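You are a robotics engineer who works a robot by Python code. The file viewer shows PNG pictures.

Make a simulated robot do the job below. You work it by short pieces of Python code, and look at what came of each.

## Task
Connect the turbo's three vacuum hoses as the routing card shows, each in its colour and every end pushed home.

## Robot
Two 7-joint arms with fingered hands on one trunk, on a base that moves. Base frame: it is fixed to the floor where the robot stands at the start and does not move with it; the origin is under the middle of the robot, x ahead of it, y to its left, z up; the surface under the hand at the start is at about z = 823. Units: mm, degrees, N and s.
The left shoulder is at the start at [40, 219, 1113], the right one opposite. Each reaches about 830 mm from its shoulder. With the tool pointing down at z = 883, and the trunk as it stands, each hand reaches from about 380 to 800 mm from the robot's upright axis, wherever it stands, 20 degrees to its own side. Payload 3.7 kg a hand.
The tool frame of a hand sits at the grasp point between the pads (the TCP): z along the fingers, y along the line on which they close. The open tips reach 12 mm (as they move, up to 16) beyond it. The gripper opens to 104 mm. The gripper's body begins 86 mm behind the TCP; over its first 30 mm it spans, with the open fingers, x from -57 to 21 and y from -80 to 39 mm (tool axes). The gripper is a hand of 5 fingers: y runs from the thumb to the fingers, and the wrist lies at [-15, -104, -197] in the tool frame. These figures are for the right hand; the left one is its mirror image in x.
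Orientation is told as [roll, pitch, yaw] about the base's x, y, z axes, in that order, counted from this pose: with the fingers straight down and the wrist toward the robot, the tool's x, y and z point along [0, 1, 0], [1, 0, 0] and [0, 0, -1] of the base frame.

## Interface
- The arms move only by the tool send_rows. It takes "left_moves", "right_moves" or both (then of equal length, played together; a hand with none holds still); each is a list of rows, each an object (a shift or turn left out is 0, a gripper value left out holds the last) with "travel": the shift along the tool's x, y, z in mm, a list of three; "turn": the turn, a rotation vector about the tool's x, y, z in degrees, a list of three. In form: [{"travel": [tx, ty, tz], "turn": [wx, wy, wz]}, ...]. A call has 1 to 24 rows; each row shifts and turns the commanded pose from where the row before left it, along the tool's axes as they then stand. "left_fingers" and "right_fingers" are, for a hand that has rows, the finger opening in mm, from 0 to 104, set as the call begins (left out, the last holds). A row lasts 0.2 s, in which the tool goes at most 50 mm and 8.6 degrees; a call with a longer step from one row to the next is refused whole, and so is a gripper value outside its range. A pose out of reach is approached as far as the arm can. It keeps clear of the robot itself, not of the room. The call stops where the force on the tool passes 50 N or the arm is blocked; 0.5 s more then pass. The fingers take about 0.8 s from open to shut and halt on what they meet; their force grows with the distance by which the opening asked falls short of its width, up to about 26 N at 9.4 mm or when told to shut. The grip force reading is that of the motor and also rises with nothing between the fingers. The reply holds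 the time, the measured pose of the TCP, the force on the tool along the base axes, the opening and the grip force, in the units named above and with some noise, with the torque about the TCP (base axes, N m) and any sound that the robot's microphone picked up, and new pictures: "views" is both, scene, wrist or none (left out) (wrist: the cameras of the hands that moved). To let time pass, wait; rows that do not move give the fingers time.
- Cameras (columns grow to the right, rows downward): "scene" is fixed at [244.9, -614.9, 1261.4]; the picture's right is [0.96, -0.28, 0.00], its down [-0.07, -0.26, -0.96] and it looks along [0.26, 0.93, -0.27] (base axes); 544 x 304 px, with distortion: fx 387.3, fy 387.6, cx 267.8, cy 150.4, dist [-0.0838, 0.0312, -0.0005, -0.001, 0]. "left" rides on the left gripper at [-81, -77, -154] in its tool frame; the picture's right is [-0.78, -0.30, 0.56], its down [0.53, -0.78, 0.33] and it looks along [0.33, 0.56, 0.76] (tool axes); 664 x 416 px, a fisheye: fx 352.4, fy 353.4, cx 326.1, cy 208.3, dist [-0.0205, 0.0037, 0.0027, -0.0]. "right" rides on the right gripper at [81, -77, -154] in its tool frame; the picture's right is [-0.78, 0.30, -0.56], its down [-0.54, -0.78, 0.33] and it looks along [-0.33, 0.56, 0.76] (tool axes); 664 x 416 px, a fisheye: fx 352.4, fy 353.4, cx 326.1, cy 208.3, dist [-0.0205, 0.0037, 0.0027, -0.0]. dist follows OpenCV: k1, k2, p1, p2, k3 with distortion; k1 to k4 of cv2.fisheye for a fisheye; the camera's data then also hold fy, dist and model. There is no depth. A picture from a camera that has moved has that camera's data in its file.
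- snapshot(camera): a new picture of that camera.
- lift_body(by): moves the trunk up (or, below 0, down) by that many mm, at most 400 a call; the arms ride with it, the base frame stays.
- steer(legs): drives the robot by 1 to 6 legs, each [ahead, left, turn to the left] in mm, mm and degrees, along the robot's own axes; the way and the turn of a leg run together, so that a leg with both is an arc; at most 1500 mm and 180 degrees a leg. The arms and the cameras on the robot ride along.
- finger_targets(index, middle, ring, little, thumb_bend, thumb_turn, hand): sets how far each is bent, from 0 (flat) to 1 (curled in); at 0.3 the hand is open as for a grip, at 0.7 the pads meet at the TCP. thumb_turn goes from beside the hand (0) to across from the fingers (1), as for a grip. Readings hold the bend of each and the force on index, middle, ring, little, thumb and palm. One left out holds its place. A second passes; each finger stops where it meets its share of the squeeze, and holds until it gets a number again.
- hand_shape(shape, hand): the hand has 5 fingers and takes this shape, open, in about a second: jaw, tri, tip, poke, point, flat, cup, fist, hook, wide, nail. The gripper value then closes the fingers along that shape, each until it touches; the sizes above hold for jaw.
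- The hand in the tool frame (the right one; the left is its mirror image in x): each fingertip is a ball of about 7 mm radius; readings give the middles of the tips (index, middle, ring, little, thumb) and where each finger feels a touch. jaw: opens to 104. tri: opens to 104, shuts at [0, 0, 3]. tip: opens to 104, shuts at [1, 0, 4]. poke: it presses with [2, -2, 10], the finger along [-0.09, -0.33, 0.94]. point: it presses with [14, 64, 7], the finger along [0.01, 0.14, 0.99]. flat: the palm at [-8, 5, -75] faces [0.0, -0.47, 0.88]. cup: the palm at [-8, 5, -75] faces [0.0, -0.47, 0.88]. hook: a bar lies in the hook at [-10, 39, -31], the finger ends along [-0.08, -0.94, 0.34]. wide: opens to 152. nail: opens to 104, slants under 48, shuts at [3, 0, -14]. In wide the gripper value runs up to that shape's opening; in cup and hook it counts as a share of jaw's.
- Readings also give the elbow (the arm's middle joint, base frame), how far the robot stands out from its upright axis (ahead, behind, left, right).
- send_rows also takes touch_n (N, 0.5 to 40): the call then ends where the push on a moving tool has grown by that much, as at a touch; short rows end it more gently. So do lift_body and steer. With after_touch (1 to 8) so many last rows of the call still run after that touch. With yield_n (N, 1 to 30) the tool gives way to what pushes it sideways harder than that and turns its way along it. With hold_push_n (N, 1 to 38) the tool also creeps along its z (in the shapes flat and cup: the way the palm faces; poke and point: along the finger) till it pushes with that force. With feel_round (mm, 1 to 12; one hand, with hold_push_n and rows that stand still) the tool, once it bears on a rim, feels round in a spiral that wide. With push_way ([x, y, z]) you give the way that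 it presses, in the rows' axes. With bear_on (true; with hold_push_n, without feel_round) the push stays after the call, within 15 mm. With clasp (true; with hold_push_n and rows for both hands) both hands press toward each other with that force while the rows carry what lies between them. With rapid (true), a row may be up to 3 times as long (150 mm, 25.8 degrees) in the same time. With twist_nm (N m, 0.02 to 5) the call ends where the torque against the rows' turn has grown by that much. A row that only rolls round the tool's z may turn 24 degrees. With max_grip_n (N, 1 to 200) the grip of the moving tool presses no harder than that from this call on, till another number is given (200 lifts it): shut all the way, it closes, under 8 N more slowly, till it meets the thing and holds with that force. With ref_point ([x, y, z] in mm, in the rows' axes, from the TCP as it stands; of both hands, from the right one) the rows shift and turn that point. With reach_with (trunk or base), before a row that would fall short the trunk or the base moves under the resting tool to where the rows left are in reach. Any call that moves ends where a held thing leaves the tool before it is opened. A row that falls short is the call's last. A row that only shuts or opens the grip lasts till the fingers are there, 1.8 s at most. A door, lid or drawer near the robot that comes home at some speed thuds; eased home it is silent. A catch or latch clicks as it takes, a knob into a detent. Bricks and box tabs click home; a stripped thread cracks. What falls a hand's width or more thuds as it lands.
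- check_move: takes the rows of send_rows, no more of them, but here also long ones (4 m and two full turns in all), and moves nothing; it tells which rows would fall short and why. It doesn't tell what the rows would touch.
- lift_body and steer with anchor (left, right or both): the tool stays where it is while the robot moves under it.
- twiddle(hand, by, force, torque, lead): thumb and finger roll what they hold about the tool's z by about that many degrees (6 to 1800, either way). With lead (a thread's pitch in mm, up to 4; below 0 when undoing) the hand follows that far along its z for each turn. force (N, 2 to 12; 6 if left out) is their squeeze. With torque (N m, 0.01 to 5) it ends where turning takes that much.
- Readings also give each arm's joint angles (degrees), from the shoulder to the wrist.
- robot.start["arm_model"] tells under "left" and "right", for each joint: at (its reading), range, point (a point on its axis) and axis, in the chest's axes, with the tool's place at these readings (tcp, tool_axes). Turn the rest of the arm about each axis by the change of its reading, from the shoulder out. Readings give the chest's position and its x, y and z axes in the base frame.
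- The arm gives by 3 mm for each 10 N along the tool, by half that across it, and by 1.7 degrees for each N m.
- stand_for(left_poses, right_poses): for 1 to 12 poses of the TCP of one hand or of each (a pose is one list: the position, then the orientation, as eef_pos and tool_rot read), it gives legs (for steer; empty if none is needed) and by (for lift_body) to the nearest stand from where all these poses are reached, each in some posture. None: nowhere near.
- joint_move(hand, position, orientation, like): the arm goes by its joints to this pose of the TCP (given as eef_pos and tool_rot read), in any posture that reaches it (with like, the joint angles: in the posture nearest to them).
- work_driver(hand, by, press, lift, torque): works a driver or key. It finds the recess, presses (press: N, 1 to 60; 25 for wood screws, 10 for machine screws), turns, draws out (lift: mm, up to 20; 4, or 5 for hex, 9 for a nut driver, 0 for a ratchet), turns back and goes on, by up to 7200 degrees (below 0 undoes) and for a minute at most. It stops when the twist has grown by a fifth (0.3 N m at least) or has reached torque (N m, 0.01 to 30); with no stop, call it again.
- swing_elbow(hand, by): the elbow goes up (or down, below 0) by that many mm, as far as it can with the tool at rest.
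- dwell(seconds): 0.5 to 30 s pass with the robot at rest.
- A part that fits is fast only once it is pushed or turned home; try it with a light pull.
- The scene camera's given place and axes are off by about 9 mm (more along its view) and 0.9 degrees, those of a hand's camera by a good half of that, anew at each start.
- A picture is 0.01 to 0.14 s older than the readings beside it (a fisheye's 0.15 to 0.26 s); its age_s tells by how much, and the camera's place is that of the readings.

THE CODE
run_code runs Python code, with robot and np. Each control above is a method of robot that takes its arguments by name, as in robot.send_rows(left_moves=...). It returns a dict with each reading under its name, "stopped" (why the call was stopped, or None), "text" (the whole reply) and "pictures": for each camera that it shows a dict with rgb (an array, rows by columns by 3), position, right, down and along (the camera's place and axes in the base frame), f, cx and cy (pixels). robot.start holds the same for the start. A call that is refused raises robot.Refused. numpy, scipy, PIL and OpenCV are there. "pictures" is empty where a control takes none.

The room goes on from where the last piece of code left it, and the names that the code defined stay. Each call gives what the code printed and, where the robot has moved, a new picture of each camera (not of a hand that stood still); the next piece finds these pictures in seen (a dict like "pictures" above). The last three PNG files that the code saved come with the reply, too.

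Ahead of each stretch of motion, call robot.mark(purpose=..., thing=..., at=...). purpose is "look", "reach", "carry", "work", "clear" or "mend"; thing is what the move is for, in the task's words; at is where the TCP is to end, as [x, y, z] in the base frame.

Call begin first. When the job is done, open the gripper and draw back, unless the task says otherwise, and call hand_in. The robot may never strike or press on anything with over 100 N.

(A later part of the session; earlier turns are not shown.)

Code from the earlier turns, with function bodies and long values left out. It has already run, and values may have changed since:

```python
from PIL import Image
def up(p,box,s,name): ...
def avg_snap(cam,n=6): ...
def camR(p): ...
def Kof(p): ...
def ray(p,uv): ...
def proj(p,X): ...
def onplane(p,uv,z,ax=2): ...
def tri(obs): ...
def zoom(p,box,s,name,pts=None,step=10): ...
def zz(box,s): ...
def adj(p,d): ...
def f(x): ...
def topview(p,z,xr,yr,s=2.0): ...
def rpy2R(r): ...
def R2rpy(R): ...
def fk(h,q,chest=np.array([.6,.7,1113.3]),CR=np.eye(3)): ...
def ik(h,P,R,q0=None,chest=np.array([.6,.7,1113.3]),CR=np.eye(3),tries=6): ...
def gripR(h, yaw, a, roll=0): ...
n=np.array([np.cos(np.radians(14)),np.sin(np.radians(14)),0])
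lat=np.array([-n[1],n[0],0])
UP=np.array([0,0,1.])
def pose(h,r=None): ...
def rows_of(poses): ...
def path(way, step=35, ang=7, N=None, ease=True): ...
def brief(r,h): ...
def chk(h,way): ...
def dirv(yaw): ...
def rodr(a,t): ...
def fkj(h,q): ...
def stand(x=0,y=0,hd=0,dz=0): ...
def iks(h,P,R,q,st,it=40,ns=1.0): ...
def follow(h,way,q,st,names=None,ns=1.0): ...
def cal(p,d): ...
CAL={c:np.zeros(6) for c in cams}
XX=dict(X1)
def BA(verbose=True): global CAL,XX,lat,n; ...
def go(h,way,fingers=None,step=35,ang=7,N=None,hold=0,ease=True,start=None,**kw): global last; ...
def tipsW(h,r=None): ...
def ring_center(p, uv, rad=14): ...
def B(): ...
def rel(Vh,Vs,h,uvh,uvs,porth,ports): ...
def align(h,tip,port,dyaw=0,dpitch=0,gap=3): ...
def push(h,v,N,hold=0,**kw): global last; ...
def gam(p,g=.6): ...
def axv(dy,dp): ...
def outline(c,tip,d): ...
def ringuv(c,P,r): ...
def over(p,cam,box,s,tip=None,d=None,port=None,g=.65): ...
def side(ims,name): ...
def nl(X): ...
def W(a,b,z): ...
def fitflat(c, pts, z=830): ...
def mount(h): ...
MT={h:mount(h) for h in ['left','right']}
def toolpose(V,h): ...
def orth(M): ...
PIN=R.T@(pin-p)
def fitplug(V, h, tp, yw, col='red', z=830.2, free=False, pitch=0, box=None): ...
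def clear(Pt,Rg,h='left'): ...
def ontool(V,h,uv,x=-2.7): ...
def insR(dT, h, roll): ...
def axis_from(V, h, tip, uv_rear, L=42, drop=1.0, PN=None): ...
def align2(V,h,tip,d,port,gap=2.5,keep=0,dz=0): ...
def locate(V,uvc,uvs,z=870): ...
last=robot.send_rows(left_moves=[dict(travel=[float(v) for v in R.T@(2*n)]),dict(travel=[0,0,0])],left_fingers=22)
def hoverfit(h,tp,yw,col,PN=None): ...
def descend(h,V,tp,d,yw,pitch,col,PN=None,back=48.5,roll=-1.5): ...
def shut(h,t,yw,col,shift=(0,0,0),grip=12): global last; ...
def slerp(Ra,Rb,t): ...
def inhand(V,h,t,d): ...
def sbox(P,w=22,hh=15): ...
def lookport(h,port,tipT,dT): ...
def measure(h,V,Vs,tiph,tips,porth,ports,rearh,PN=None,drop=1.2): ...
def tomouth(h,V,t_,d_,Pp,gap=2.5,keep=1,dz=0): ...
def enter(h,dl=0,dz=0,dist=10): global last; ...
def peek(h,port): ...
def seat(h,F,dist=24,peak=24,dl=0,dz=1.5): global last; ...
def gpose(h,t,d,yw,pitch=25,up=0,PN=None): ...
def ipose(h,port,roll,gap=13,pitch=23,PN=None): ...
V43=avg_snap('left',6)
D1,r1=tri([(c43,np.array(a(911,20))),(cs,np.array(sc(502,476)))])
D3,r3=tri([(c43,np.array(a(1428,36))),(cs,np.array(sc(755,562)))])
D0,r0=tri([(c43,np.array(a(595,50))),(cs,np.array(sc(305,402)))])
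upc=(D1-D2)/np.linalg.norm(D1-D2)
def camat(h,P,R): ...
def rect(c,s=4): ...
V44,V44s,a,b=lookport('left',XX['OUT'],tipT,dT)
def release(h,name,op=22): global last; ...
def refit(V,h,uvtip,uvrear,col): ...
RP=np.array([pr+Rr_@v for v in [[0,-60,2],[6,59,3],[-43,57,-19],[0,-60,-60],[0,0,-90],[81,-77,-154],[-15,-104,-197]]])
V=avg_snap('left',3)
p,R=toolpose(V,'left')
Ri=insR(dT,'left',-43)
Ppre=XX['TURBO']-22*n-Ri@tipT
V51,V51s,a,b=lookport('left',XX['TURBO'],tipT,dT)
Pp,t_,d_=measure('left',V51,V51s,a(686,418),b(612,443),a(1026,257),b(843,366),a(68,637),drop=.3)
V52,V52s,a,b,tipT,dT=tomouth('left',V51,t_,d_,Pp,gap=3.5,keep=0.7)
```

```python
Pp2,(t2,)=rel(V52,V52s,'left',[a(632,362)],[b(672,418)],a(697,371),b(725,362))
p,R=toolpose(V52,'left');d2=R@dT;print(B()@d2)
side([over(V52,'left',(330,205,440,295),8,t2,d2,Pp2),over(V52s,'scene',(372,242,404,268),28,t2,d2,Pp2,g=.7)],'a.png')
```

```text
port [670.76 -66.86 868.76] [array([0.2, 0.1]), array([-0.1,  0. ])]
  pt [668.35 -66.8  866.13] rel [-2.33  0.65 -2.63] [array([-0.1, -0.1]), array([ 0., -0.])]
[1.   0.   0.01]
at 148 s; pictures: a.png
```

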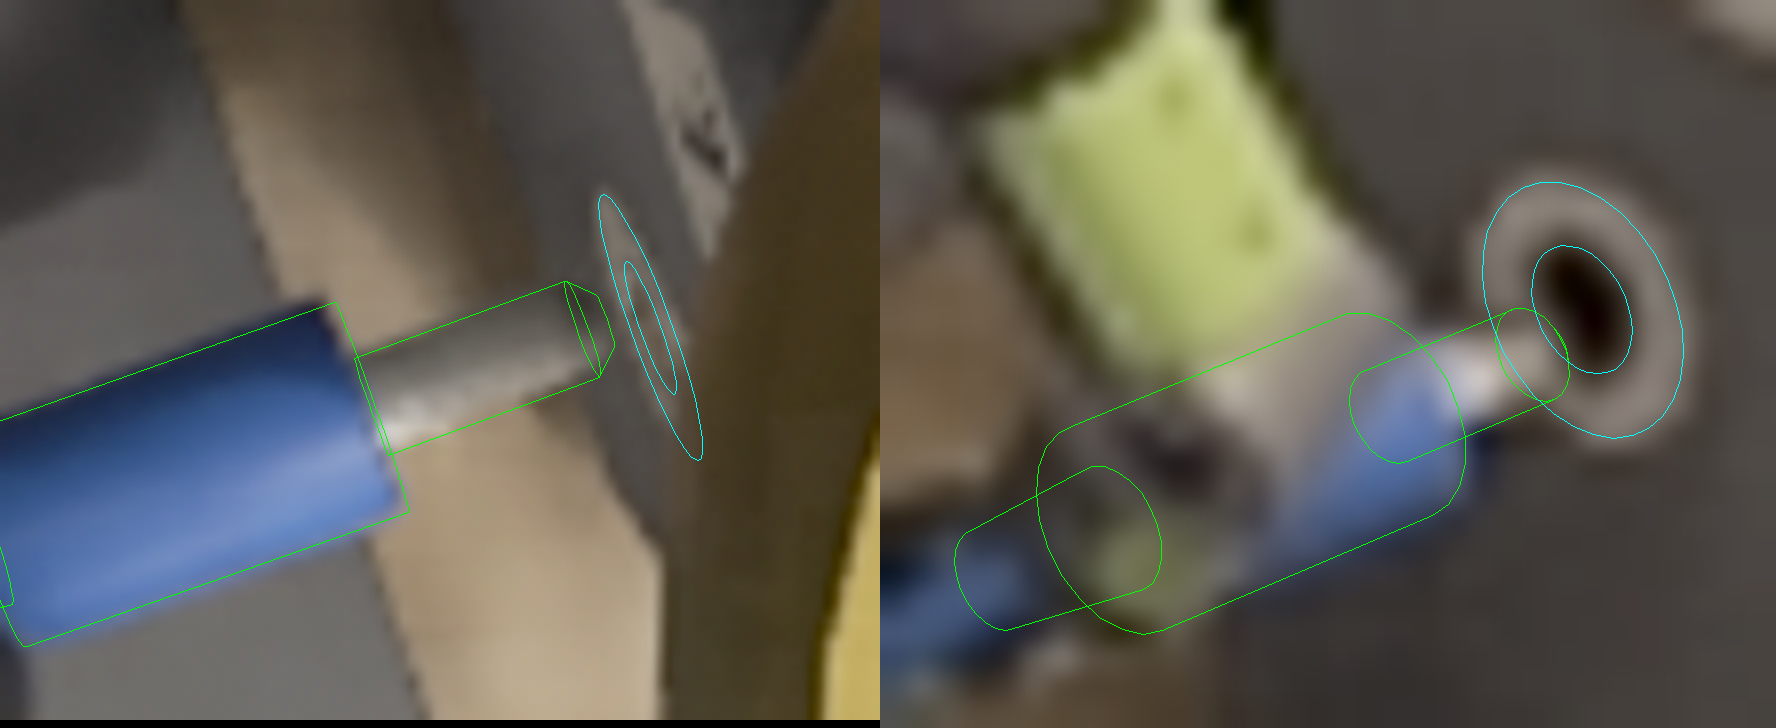

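```python
def enter(h,dl=0,dz=0,dist=10):
    global last
    p,R=pose(h);f=0 if np.hypot(dl,dz)>1.5 else .8
    rows=[dict(travel=[float(x) for x in R.T@(dl*lat+dz*UP+f*n)])]+[dict(travel=[float(x) for x in R.T@((dist-f)/8*n)])]*8
    last=robot.send_rows(**{h+'_moves':rows},touch_n=8);brief(last,h);F=B()@last[h+'_force'];print('moved',B()@(pose(h)[0]-p),'F',F);return last['stopped'] is None,F
ok,F=enter('left',-0.8,2.4)
if ok and F[0]>-6.5 and abs(F[1])<3 and abs(F[2])<3:
    hd,F=seat('left',F,dist=23,peak=25,dl=.2*F[1],dz=1.2+.2*F[2])
V53,V53s=peek('left',XX['TURBO'])
```

```text
t 150.0 stopped None | pos [633.9, -84.8, 856.6] rot [-20.4, 43.1, 106.9] F [-4.2, -0.6, -2.5] M [-0.05, 0.02, 0.02] w 1.4 g 11.8
   q [86.5, -7.0, -95.1, 46.8, -103.6, 75.1, -3.5] elbow [351.9, 158.1, 1088.8] ff [13.4, 0.1, 0.0, 0.1, 7.5, 0.1] tips [-5.4, 6.9, -13.6] [-1.6, -11.0, -15.1]
    left_touch [[-8.1, 2.0, -8.5], None, None, None, [-3.0, -5.9, -14.6]]
    left joints allow a turn about the tool's z of [100.0, -50.0]
moved [ 8.22 -0.52  1.2 ] F [-4.22  0.44 -2.5 ]
t 152.9 stopped stopped in row 12 (left hand): the force on the tool changed by as much as was asked; the commanded pose now lies on the row's line, as far along as the tool got | pos [641.1, -85.1, 851.2] rot [-18.9, 42.9, 107.8] F [-6.1, -0.6, 0.5] M [-0.01, 0.03, 0.16] w 2.3 g 12.2
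   q [85.8, -9.9, -94.5, 39.8, -102.5, 74.9, -7.6] elbow [346.3, 146.0, 1086.5] ff [16.9, 0.0, 0.0, 0.0, 11.3, 0.0] tips [-10.2, 3.4, -13.9] [-3.4, -11.5, -16.6]
    left_touch [[-13.2, 1.6, -13.4], None, None, None, [-5.1, -6.0, -16.9]]
    left joints allow a turn about the tool's z of [100.0, -20.0]
    heard snap
    stopped in row 12 (left hand) the force on the tool changed by as much as was asked; the commanded pose now lies on the row's line, as far along as the tool got
moved [ 6.91 -2.04 -5.4 ] F [-6.06  0.9   0.5 ]
at 153 s; pictures: scene, left, a.png
```

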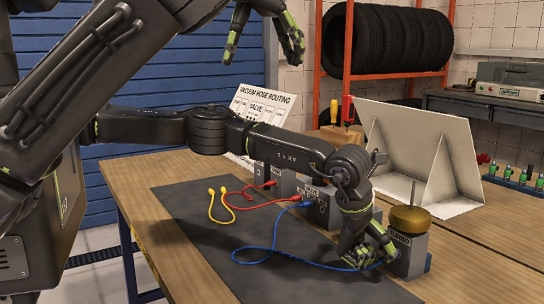

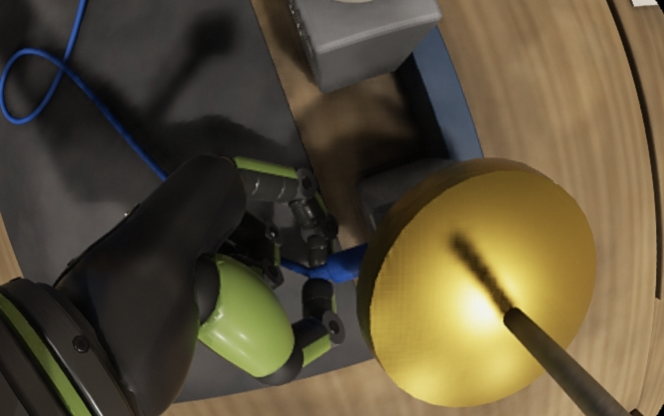

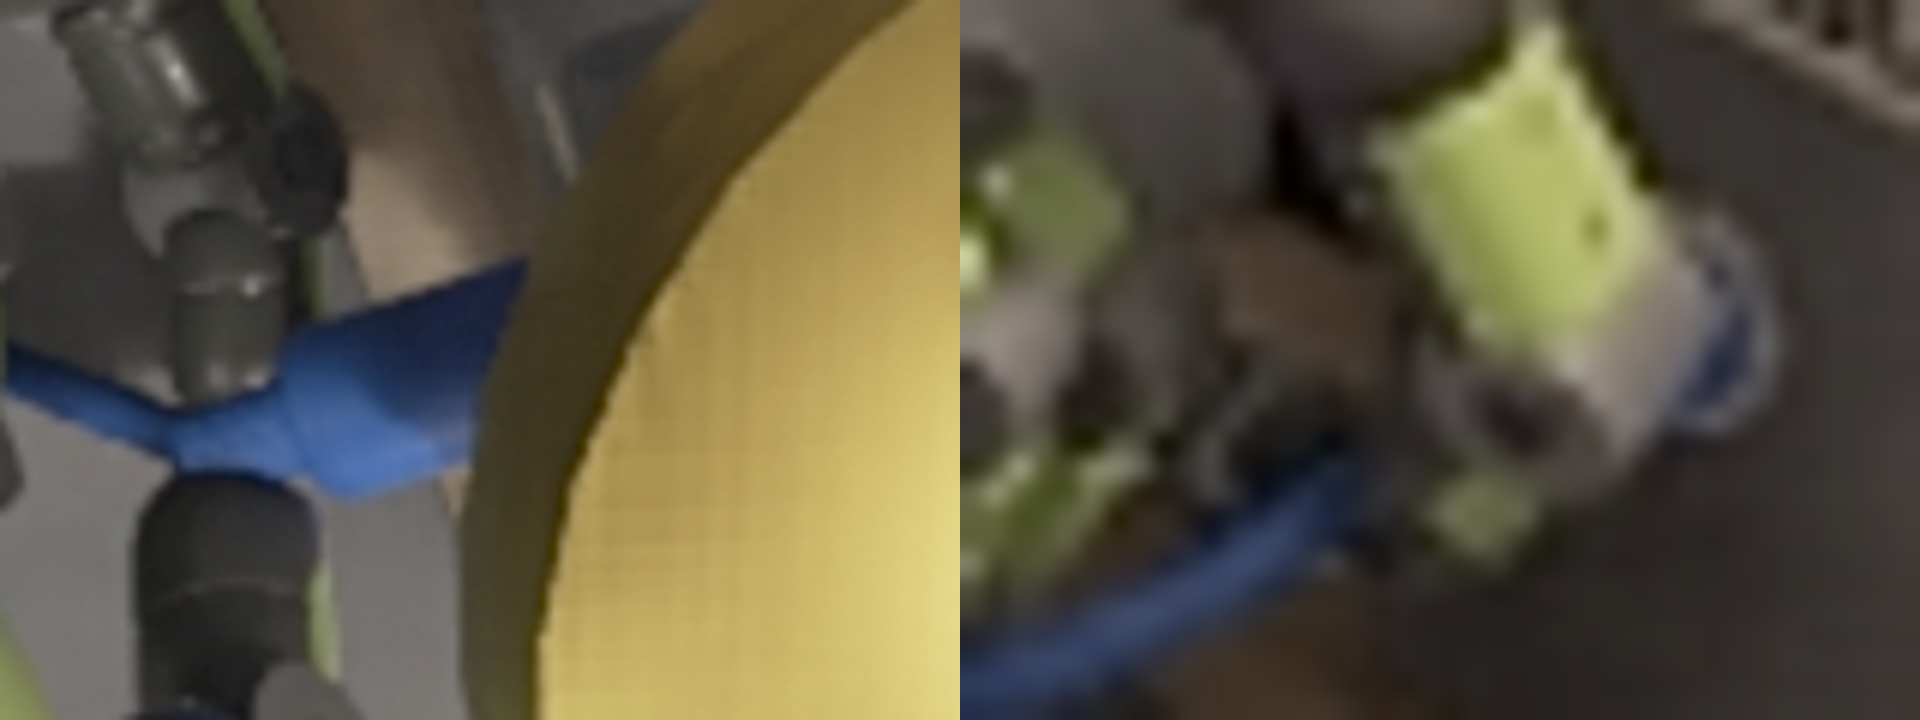

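```python
robot.mark(purpose="work",thing="light pull on blue hose end at TURBO",at=[float(v) for v in pose('left')[0]-5*n])
push('left',-6*n+1.5*UP,4,hold=2)
V54,V54s=peek('left',XX['TURBO'])
```

```text
t 154.2 stopped None | pos [639.6, -84.9, 853.7] rot [-19.1, 43.0, 107.8] F [3.1, 0.7, -1.0] M [-0.07, 0.11, 0.05] w 1.1 g 11.7
   q [86.1, -8.9, -94.6, 42.3, -102.7, 75.1, -6.3] elbow [347.9, 148.7, 1089.6] ff [11.2, 0.0, 0.0, 0.0, 8.7, 0.1] tips [-9.6, 5.2, -12.9] [-4.1, -11.1, -16.0]
    left_mean force [2.65, 0.09, -0.29]
    left_touch [[-12.1, 1.2, -13.0], None, None, None, [-5.4, -5.5, -15.9]]
    right_mean force [0.38, 0.17, -0.21]
    left joints allow a turn about the tool's z of [100.0, -30.0]
   F(n,lat,up) [ 2.59 -0.56 -0.29] moved [-1.41  0.56  2.5 ]
at 154 s; pictures: scene, a.png
```

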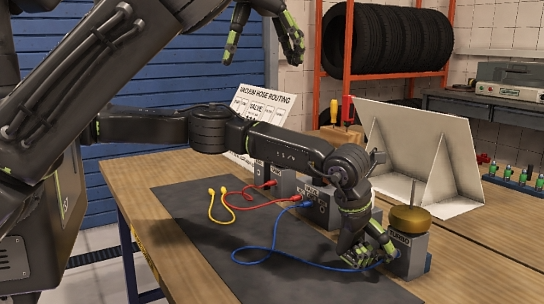

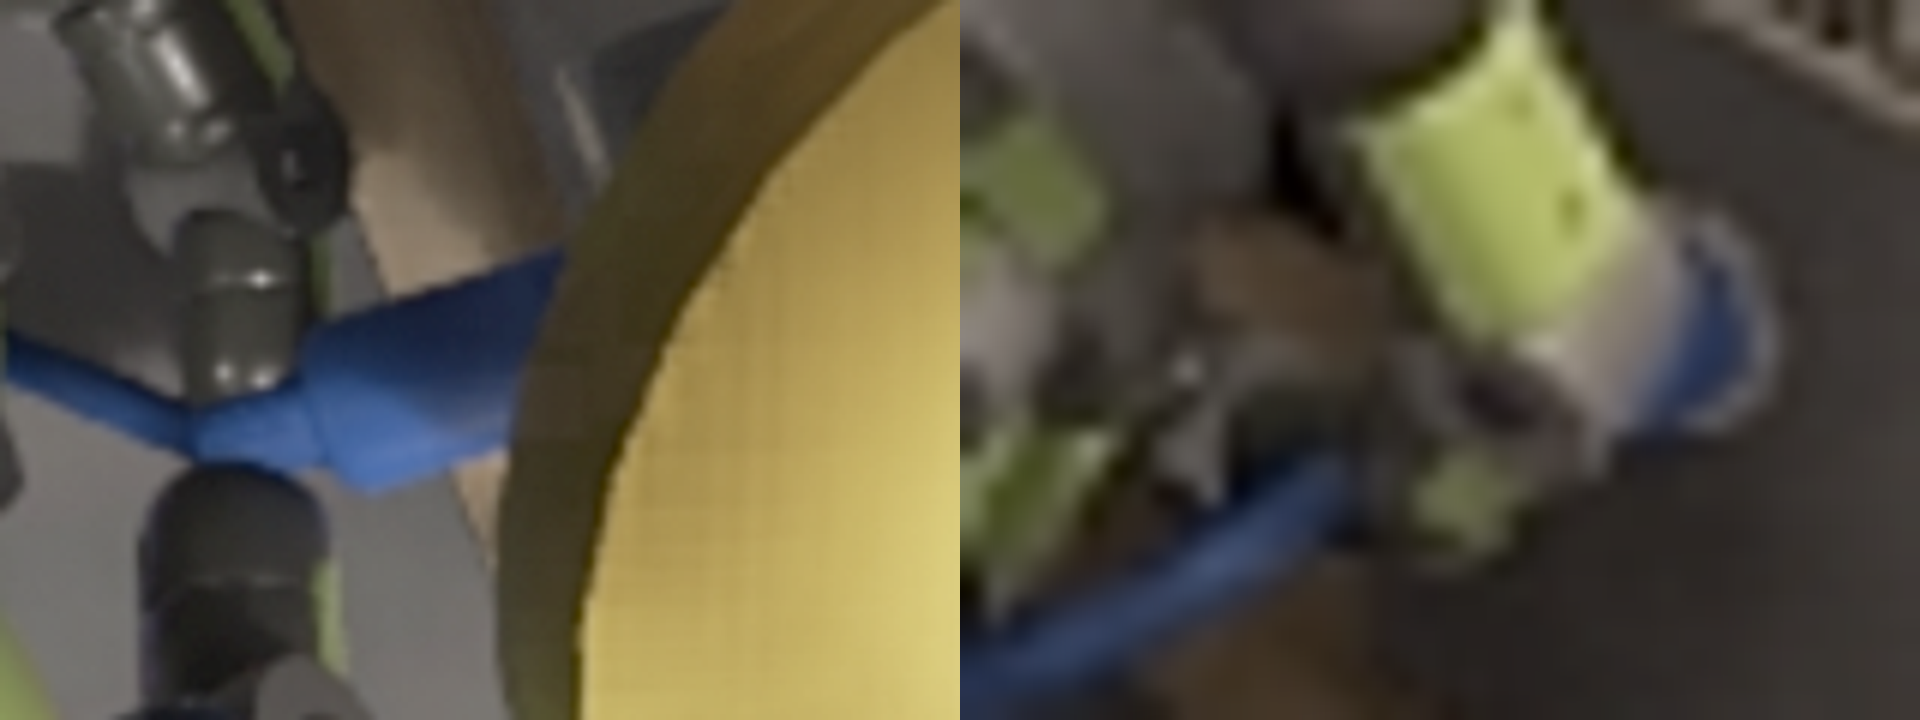

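```python
cs=cal(V54s,CAL['scene'])
for uv in [(99,161),(130,225),(171,303)]: X=onplane(cs,uv,823);print('table edge',X,nl(X))
y2=fitplug(V43,'left',np.array([382,474,830.2]),95,'yellow');y2s=fitplug(V54s,'scene',np.array([382,474,830.2]),95,'yellow');y1s=fitplug(V54s,'scene',np.array([425,476,830.2]),90,'yellow');print(y2,y2s,y1s)
y1=fitplug(V44,'left',onplane(cal(V44,CAL['left']),(195,47),830.2),92,'yellow');y2=fitplug(V44,'left',onplane(cal(V44,CAL['left']),(164,60),830.2),95,'yellow');print(y1,y2)
PINR=PIN*[-1,1,1]
print(last['robot x, y, heading'],last['chest position'],last['stands out'])
for s,hd,back in [(250,0,0),(250,14,0),(330,14,0),(330,25,0),(400,14,0),(330,14,-30)]:
    c=s*lat-back*n;st=stand(c[0],c[1],hd);print('stand',s,hd,back,c)
    pr,Rr_=pose('right');Rz=rodr(UP,np.radians(hd));cur=(Rz@pr+c,Rz@Rr_)
    way=[cur,gpose('right',*y2,up=60,PN=PINR),gpose('right',*y2,PN=PINR),ipose('right','AIR',33,PN=PINR),ipose('right','AIR',33,-30,PN=PINR),gpose('right',*y1,PN=PINR),ipose('right','FILTER',8,PN=PINR),ipose('right','FILTER',8,-30,PN=PINR)]
    follow('right',way,last['right_joint angles'],st,['','hov','y2','AIR','AIR+','y1','FIL','FIL+'])
```

```text
table edge [ 20.86 885.25 823.  ] [-397.74  632.5   823.  ]
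table edge [161.56 296.33 823.  ] [-404.54   27.04  823.  ]
table edge [244.13 -35.75 823.  ] [-405.24 -315.15  823.  ]
(array([382.48, 468.35, 830.2 ]), array([-0.11,  0.99,  0.  ]), np.float64(96.11874836481464)) (array([380.68, 472.91, 830.2 ]), array([-0.05,  1.  ,  0.  ]), np.float64(93.12363912119542)) (array([430.18, 486.15, 830.2 ]), array([0.11, 0.99, 0.  ]), np.float64(83.83935966478036))
(array([422.57, 481.85, 830.2 ]), array([0.01, 1.  , 0.  ]), np.float64(89.39811329752699)) (array([385.03, 471.06, 830.2 ]), array([0., 1., 0.]), np.float64(89.81577269742473))
[-4.8, -1.5, -0.3] [4.0, -0.0, 1109.9] [654.0, 374.0, 280.0, 317.0]
stand 250 0 0 [-60.82 242.49   0.  ]
   hov [  95   -1 -107   97 -133   62  -56] err 0 margin 21 elbow [ 295   49 1136]
   y2 [  87   -2 -110   93 -142   61  -54] err 0 margin 21 elbow [ 295   53 1088]
   AIR [  88   25  -96   77 -107   72  -35] err 0 margin 24 elbow [ 274  -96 1100]
   AIR+ [  87   18  -96   62 -104   71  -43] err 0 margin 41 elbow [ 287  -56 1097]
   y1 [  85   -4 -108   84 -139   57  -61] err 0 margin 19 elbow [ 293   63 1081]
   FIL [  92   27 -107   76 -121   79  -39] err 0 margin 23 elbow [ 270 -107 1118]
   FIL+ [  90   20 -106   60 -119   75  -46] err 0 margin 38 elbow [ 285  -66 1110]
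stand 250 14 0 [-60.82 242.49   0.  ]
   hov [  97   14 -109  109 -136   69  -47] err 0 margin 21 elbow [ 348   59 1143]
   y2 [  88   13 -112  105 -145   68  -45] err 0 margin 19 elbow [ 348   64 1097]
   AIR [  87   48  -95   94 -111   75  -27] err 0 margin 20 elbow [ 307 -121 1098]
   AIR+ [  87   41  -94   81 -108   73  -34] err 0 margin 41 elbow [ 322  -91 1097]
   y1 [  86   13 -109   97 -143   64  -52] err 0 margin 21 elbow [ 347   65 1085]
   FIL [  92   50 -105   92 -125   84  -33] err 0 margin 21 elbow [ 299 -134 1114]
   FIL+ [  91   44 -104   79 -123   81  -38] err 0 margin 33 elbow [ 316 -103 1112]
stand 330 14 0 [-80.28 320.09   0.  ]
   hov [  93   30 -107  118 -140   68  -54] err 0 margin 21 elbow [ 323   48 1124]
   y2 [  83   29 -107  114 -150   67  -53] err 0 margin 14 elbow [ 321   51 1075]
   AIR [  83   56  -89   90 -110   74  -40] err 0 margin 16 elbow [ 259  -83 1089]
   AIR+ [  83   49  -89   78 -108   72  -45] err 0 margin 42 elbow [ 282  -51 1088]
   y1 [  80   28 -102  106 -148   64  -61] err 0 margin 16 elbow [ 320   56 1061]
   FIL [  86   58  -98   87 -128   79  -45] err 0 margin 17 elbow [ 252  -92 1099]
   FIL+ [  87   51  -98   74 -125   76  -50] err 0 margin 37 elbow [ 277  -59 1099]
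stand 330 25 0 [-80.28 320.09   0.  ]
   hov [  93   44 -107  127 -143   74  -50] err 0 margin 16 elbow [ 356   54 1119]
   y2 [  82   43 -107  123 -154   72  -49] err 0 margin 10 elbow [ 354   57 1072]
   AIR [  76   74  -83  100 -111   74  -37] err 0 margin 12 elbow [ 269  -92 1091]
   AIR+ [  77   68  -83   89 -110   74  -42] err 0 margin 41 elbow [ 293  -65 1085]
   y1 [  75   43  -97  116 -152   70  -59] err 0 margin 12 elbow [ 350   55 1048]
   FIL [  77   77  -87   97 -130   82  -44] err 0 margin 13 elbow [ 259 -102 1094]
   FIL+ [  79   70  -88   86 -129   80  -48] err 0 margin 34 elbow [ 286  -74 1090]
stand 400 14 0 [-97.31 387.98   0.  ]
   hov [  89   44 -103  123 -141   65  -64] err 0 margin 20 elbow [ 279   41 1105]
   y2 [  77   43 -101  119 -152   63  -63] err 0 margin 12 elbow [ 275   44 1057]
   AIR [  79   61  -83   84 -108   72  -52] err 0 margin 15 elbow [ 222  -37 1082]
   AIR+ [  80   54  -84   71 -107   71  -57] err 0 margin 43 elbow [ 250   -3 1081]
   y1 [  74   41  -94  111 -148   61  -71] err 0 margin 16 elbow [ 277   55 1043]
   FIL [  81   63  -90   79 -128   74  -56] err 0 margin 16 elbow [ 217  -42 1088]
   FIL+ [  83   54  -92   66 -126   71  -61] err 0 margin 37 elbow [ 248   -7 1089]
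stand 330 14 -30 [-51.18 327.38   0.  ]
   hov [  94   30 -108  124 -142   72  -49] err 0 margin 20 elbow [ 352   55 1128]
   y2 [  84   29 -109  120 -152   71  -49] err 0 margin 12 elbow [ 350   58 1077]
   AIR [  82   61  -88   98 -111   75  -36] err 0 margin 14 elbow [ 272  -95 1089]
   AIR+ [  83   54  -89   87 -110   73  -41] err 0 margin 41 elbow [ 295  -66 1088]
   y1 [  80   29 -103  112 -150   68  -57] err 0 margin 14 elbow [ 347   57 1058]
   FIL [  85   63  -96   95 -129   82  -43] err 0 margin 14 elbow [ 262 -105 1098]
   FIL+ [  86   56  -97   83 -127   79  -46] err 0 margin 35 elbow [ 289  -76 1098]
at 154 s; pictures: none, as the robot has not moved
```

```python
shift=270*lat
for P,yw_,ro in [([350,380,1060],-20,10),([350,380,1060],-20,20),([350,360,1060],-5,20),([360,360,1060],-10,25)]:
    Q=np.array(P)+shift;print(P,yw_,ro,proj(camat('left',Q,gripR('left',yw_,27,ro)),[D1+22*upc,D1+55*upc,D3+55*upc,D0+55*upc]).round().tolist())
p,R=pose('left')
Rp=gripR('left',-20,27,18)
way=[(p-22*n+[0,0,22]-6*lat,R),(np.array([520,60,925.]),slerp(R,Rp,.25)),(np.array([420,260,985.]),slerp(R,Rp,.7)),(np.array([355,375,1060.]),Rp)]
chk('left',way);q=follow('left',[(p,R)]+way,last['left_joint angles'],stand());print(len(path([(p,R)]+way,36,7)))
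```

```text
[350, 380, 1060] -20 10 [[466.0, 85.0], [471.0, 61.0], [592.0, 97.0], [371.0, 42.0]]
[350, 380, 1060] -20 20 [[471.0, 116.0], [474.0, 92.0], [593.0, 114.0], [380.0, 82.0]]
[350, 360, 1060] -5 20 [[524.0, 121.0], [530.0, 97.0], [648.0, 138.0], [441.0, 75.0]]
[360, 360, 1060] -10 25 [[500.0, 133.0], [505.0, 109.0], [623.0, 135.0], [417.0, 96.0]]
left hand would fall short: row 4 (row 4: joint 4 at its end (1 is at the shoulder); short by 93.0 mm and 13.0 degrees; the last pose is in reach with the trunk moved by -100.0 mm; with reach_with the robot looks for a place from which the rows are in reach)
left fingertips at the last pose, as now bent (base frame): [[357.0, 373.0, 1077.0], [316.0, 369.0, 1105.0], [299.0, 375.0, 1103.0], [287.0, 379.0, 1102.0], [346.0, 361.0, 1072.0]]
   1 [  88   -7  -95   49 -102   77   -1] err 0 margin 16 elbow [ 352  157 1103]
   2 [ 104   21 -106  100 -100   86    9] err 0 margin 22 elbow [ 335  314 1184]
   3 [ 125   50 -119  137 -112  102   -9] err 0 margin 7 elbow [ 223  451 1229]
   4 [ 129   85 -106  144 -129  115  -55] err 58 margin 0 elbow [  82  532 1142]
20
at 154 s; pictures: scene
```

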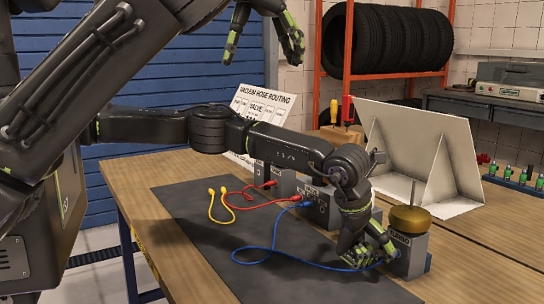

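```python
Pk=np.array([425,470,1040.]);Rp=gripR('left',-35,27,3)
print(proj(camat('left',Pk+shift,Rp),[D1+22*upc,D1+55*upc,D3+55*upc,D0+55*upc]).round().tolist())
way=[(p-22*n+[0,0,22]-6*lat,R),(np.array([525,60,920.]),slerp(R,Rp,.25)),(np.array([455,280,970.]),slerp(R,Rp,.65)),(Pk,Rp)]
rr=chk('left',way);q=follow('left',[(p,R)]+way,last['left_joint angles'],stand());print(len(path([(p,R)]+way,36,7)))
q=np.array(last['left_joint angles']);md=1e9
for P,Rq in path([(p,R)]+way,30,6):
    q,e,m,Pj=iks('left',P,Rq,q,stand(),it=10)
    pts=np.r_[[Pj[3]+(Pj[5]-Pj[3])*t for t in np.linspace(0,1,6)],[Pj[4],Pj[6],P+Rq@MT['left'][0]]]
    md=min(md,np.linalg.norm(pts[:,None]-RP[None],axis=2).min())
print(md)
```

```text
[[434.0, 88.0], [438.0, 58.0], [589.0, 93.0], [302.0, 44.0]]
every row is in reach
left fingertips at the last pose, as now bent (base frame): [[430.0, 470.0, 1056.0], [394.0, 484.0, 1089.0], [379.0, 493.0, 1086.0], [368.0, 500.0, 1085.0], [415.0, 461.0, 1055.0]]
   1 [  88   -7  -95   49 -102   77   -1] err 0 margin 16 elbow [ 352  157 1103]
   2 [ 102   25 -104  102 -103   83    5] err 0 margin 22 elbow [ 331  334 1170]
   3 [ 110   67 -104  130 -116   89  -33] err 0 margin 14 elbow [ 173  503 1158]
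   4 [ 103   98  -83  122 -116   76  -93] err 0 margin 14 elbow [  15  535 1111]
21
121.34409090865637
at 154 s; pictures: scene
```

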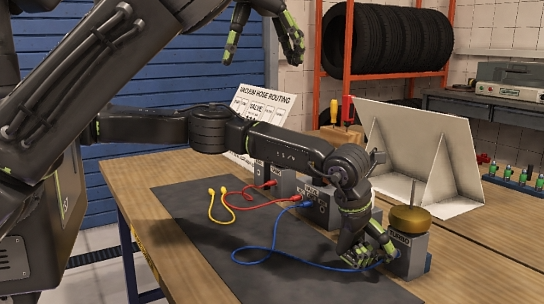

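```python
release('left',"blue hose end at TURBO",24)
p,R=pose('left')
go('left',[(p-24*R[:,2]-26*n+[0,0,6],R)],N=3)
V55=avg_snap('left',4);V55s=avg_snap('scene',10)
T_=XX['TURBO'];side([over(V55,'left',(380,200,520,320),7,Pp2+16*n,n,Pp2),over(V55s,'scene',(368,236,410,268),26,Pp2+16*n,n,Pp2,g=.7)],'a.png')
```

```text
t 156.3 stopped None | pos [602.3, -80.1, 876.7] rot [-19.3, 43.0, 107.5] F [0.1, 0.8, 0.1] M [-0.01, -0.04, -0.03] w 25.1 g 0.1
   q [89.2, -1.5, -94.6, 60.8, -103.2, 78.8, 4.3] elbow [355.5, 194.8, 1103.4] ff [0.0, 0.1, 0.0, 0.1, 0.1, 0.0] tips [-1.9, 19.8, -13.5] [-1.7, -20.6, -15.0]
    left joints allow a turn about the tool's z of [100.0, -180.0]
at 156 s; pictures: scene, left
```

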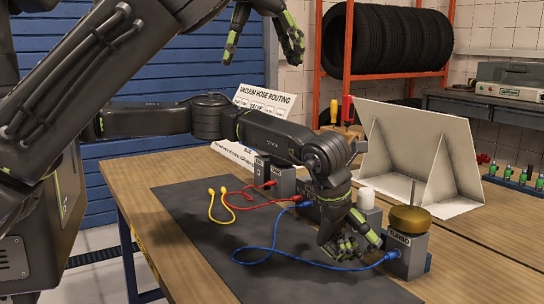

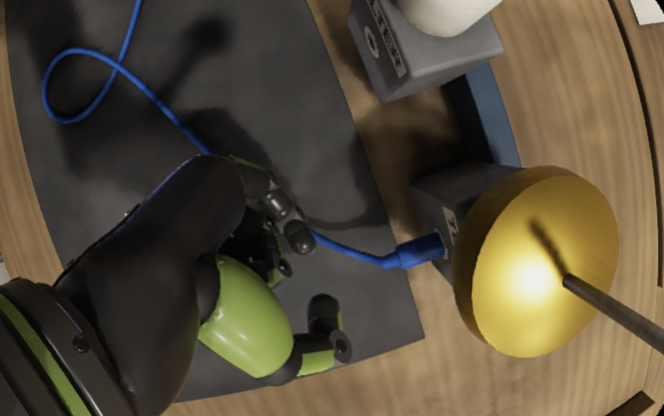

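```python
side([over(V55,'left',(370,200,480,300),8),over(V55s,'scene',(368,236,410,268),25,Pp2+16*n,n,Pp2,g=.7)],'d.png')
```

```text
at 156 s; pictures: d.png
```

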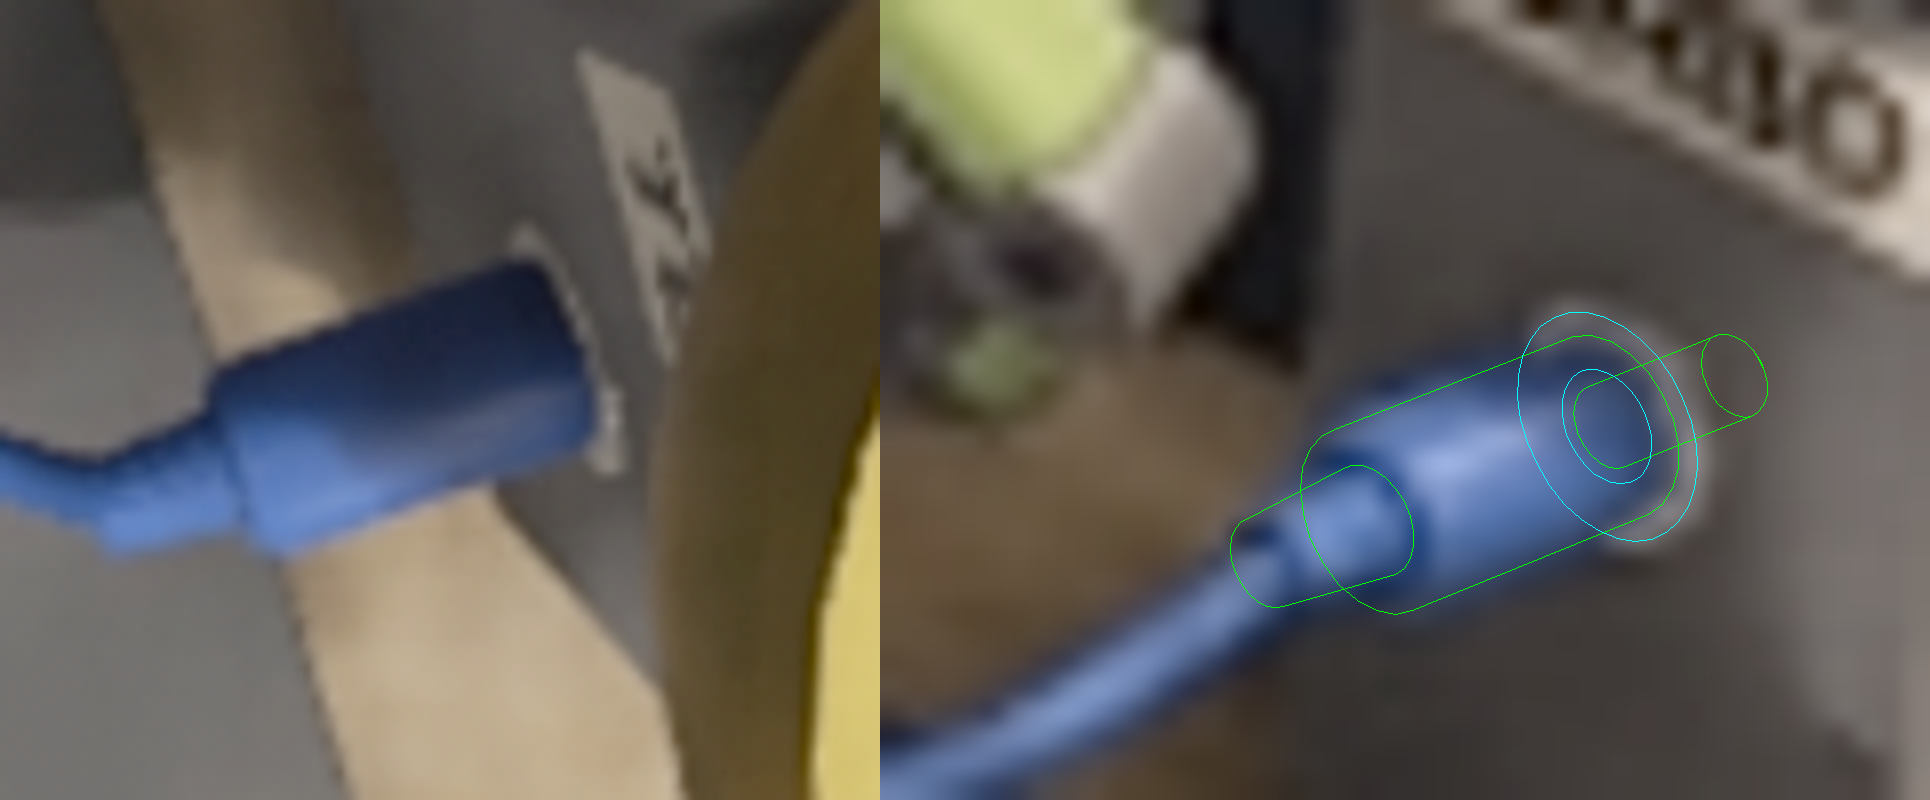

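```python
p,R=pose('left')
robot.mark(purpose="clear",thing="left hand away from the hoses",at=[float(v) for v in Pk])
go('left',[(np.array([525,60,925.]),slerp(R,Rp,.25)),(np.array([455,280,970.]),slerp(R,Rp,.65)),(Pk,Rp)],step=36,ang=7)
robot.mark(purpose="reach",thing="yellow hose, first end (step along the bench)",at=[float(v) for v in pose('right')[0]+shift])
last=robot.steer(legs=[[float(shift[0]),float(shift[1]),0]]);print(last['text'])
V56=avg_snap('left',6);zoom(V56,(250,0,664,260),3.6,'e.png',step=20)
```

```text
t 160.5 stopped None | pos [427.7, 470.9, 1041.1] rot [-26.8, -2.7, 55.1] F [-0.3, 0.4, -0.5] M [-0.04, 0.0, 0.01] w 25.1 g 0.1
   q [115.0, 97.0, -92.7, 121.2, -116.4, 79.2, -93.6] elbow [23.0, 535.1, 1101.3] ff [0.0, 0.0, 0.1, 0.0, 0.0, 0.1] tips [-1.9, 19.8, -13.5] [-1.7, -20.6, -15.0]
    left joints allow a turn about the tool's z of [50.0, -290.0]
time_s: 163.0
left_eef_pos: [358.6, 741.7, 1039.1]
left_tool_rot: [-26.9, -2.6, 55.4]
left_force: [-1.0, -0.5, 0.5]
left_moment: [-0.05, 0.01, 0.0]
left_width: 25.1
left_grasp_force: 0.1
left_shape: nail
left_bend: [0.71, 0.93, 0.95, 0.96, 0.5, 1.0]
left_finger forces: [0.0, 0.0, 0.1, 0.1, 0.0, 0.1]
left_fingertips: [[-1.9, 19.8, -13.5], [7.0, -3.2, -47.4], [24.9, -6.8, -56.1], [36.0, -8.1, -62.3], [-1.7, -20.6, -15.0]]
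left_joint angles: [115.0, 97.1, -92.6, 121.1, -116.3, 79.2, -93.7]
left_elbow: [-45.5, 804.4, 1099.8]
right_eef_pos: [357.0, 305.9, 1231.0]
right_tool_rot: [-0.1, 0.2, 0.2]
right_force: [-0.7, 0.3, -0.2]
right_moment: [-0.03, -0.03, 0.01]
right_width: 103.6
right_grasp_force: 0.1
right_shape: jaw
right_bend: [0.3, 0.3, 0.3, 0.3, 0.3, 0.97]
right_finger forces: [0.0, 0.0, 0.0, 0.0, 0.0, 0.1]
right_fingertips: [[5.7, 58.5, 2.9], [-10.4, 59.5, 3.7], [-28.1, 59.2, 0.3], [-43.4, 56.7, -18.8], [0.1, -58.8, 2.3]]
right_joint angles: [132.5, 9.5, -81.1, 82.0, -85.9, 100.5, -106.7]
right_elbow: [207.4, 15.2, 1326.9]
trunk travel left (down, up): [-347.0, 125.0]
robot x, y, heading: [-65.8, 264.8, 0.3]
stands out: [501.0, 376.0, 602.0, 313.0]
chest position: [-66.1, 271.0, 1109.8]
chest axes: [[1.0, 0.0034, -0.0006], [-0.0034, 1.0, -0.0032], [0.0006, 0.0032, 1.0]]
at 163 s; pictures: scene, right, left, e.png
```

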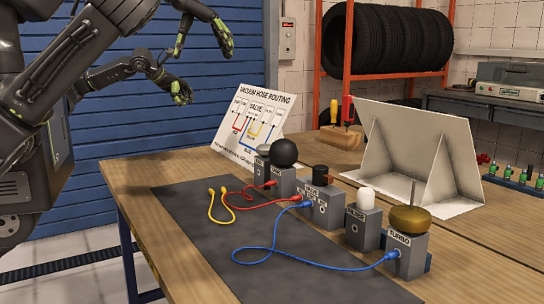

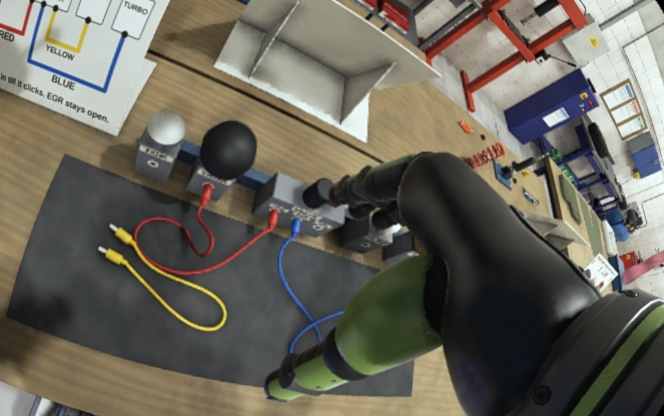

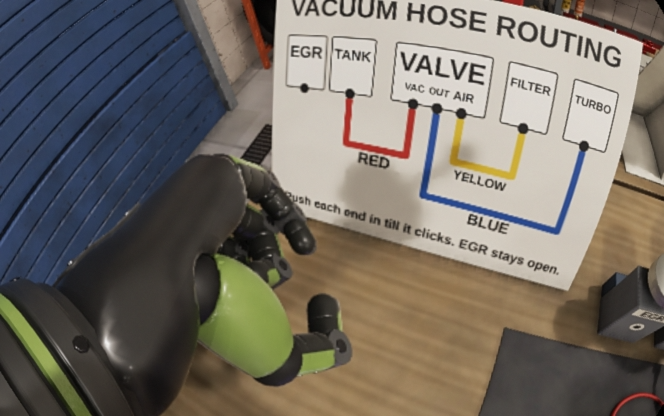

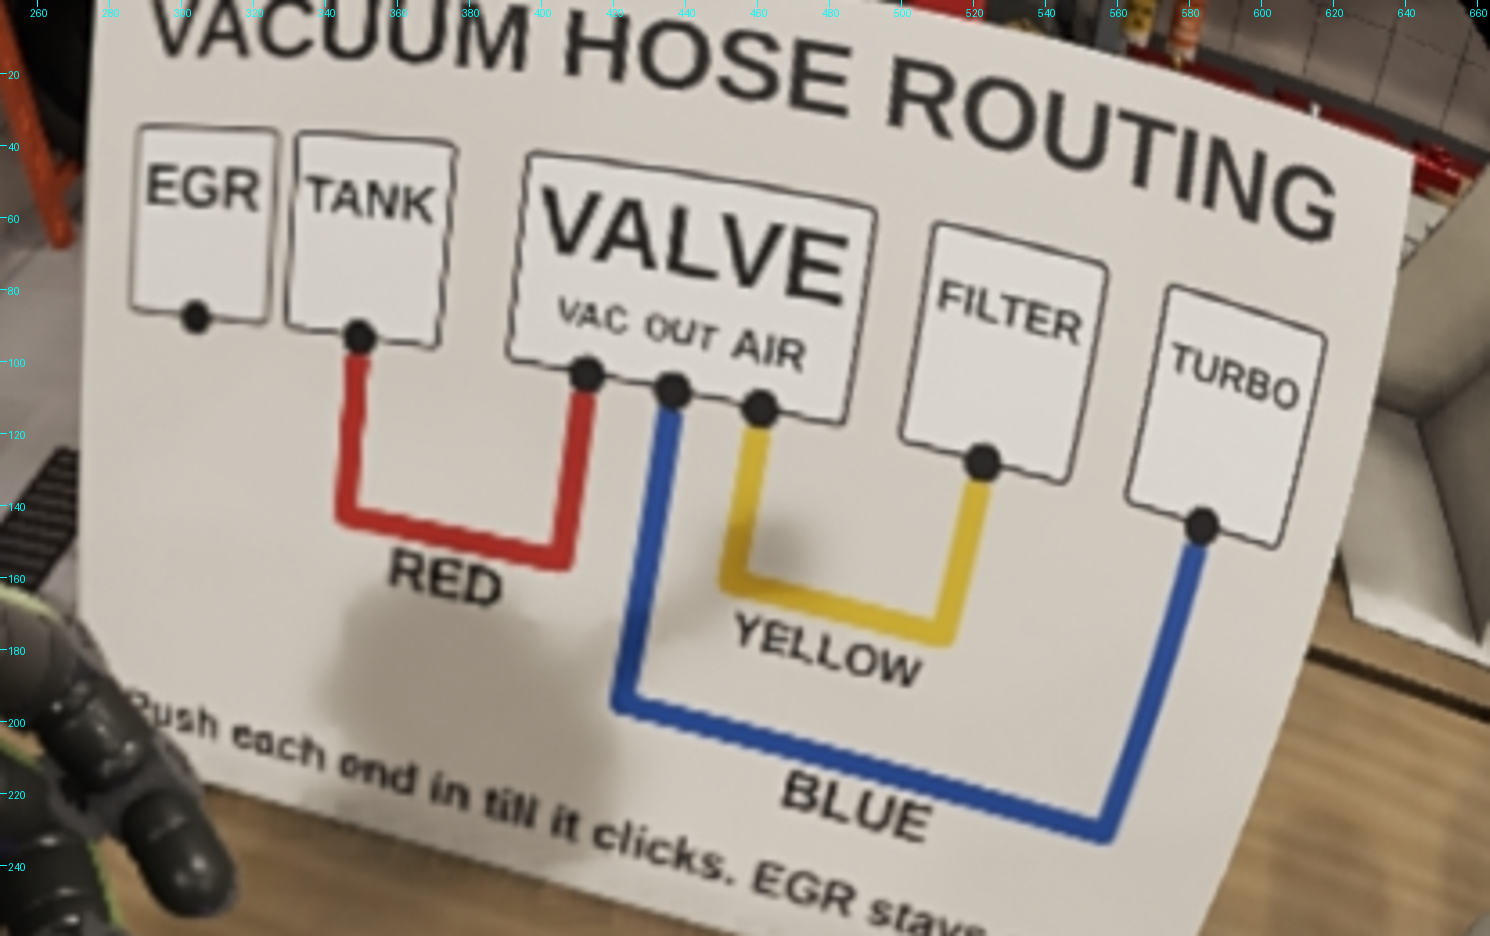

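```python
import inspect
VR0=avg_snap('right',8);VS0=avg_snap('scene',8);VL0=avg_snap('left',4)
Image.fromarray(gam(VR0,.7)['rgb']).resize((1328,832),Image.BICUBIC).save('r0.png')
Image.fromarray(gam(VS0,.7)['rgb']).resize((1360,760),Image.BICUBIC).save('s0.png')
Image.fromarray(gam(VL0,.7)['rgb']).resize((1328,832),Image.BICUBIC).save('l0.png')
```

```text
at 163 s; pictures: r0.png, s0.png, l0.png
```

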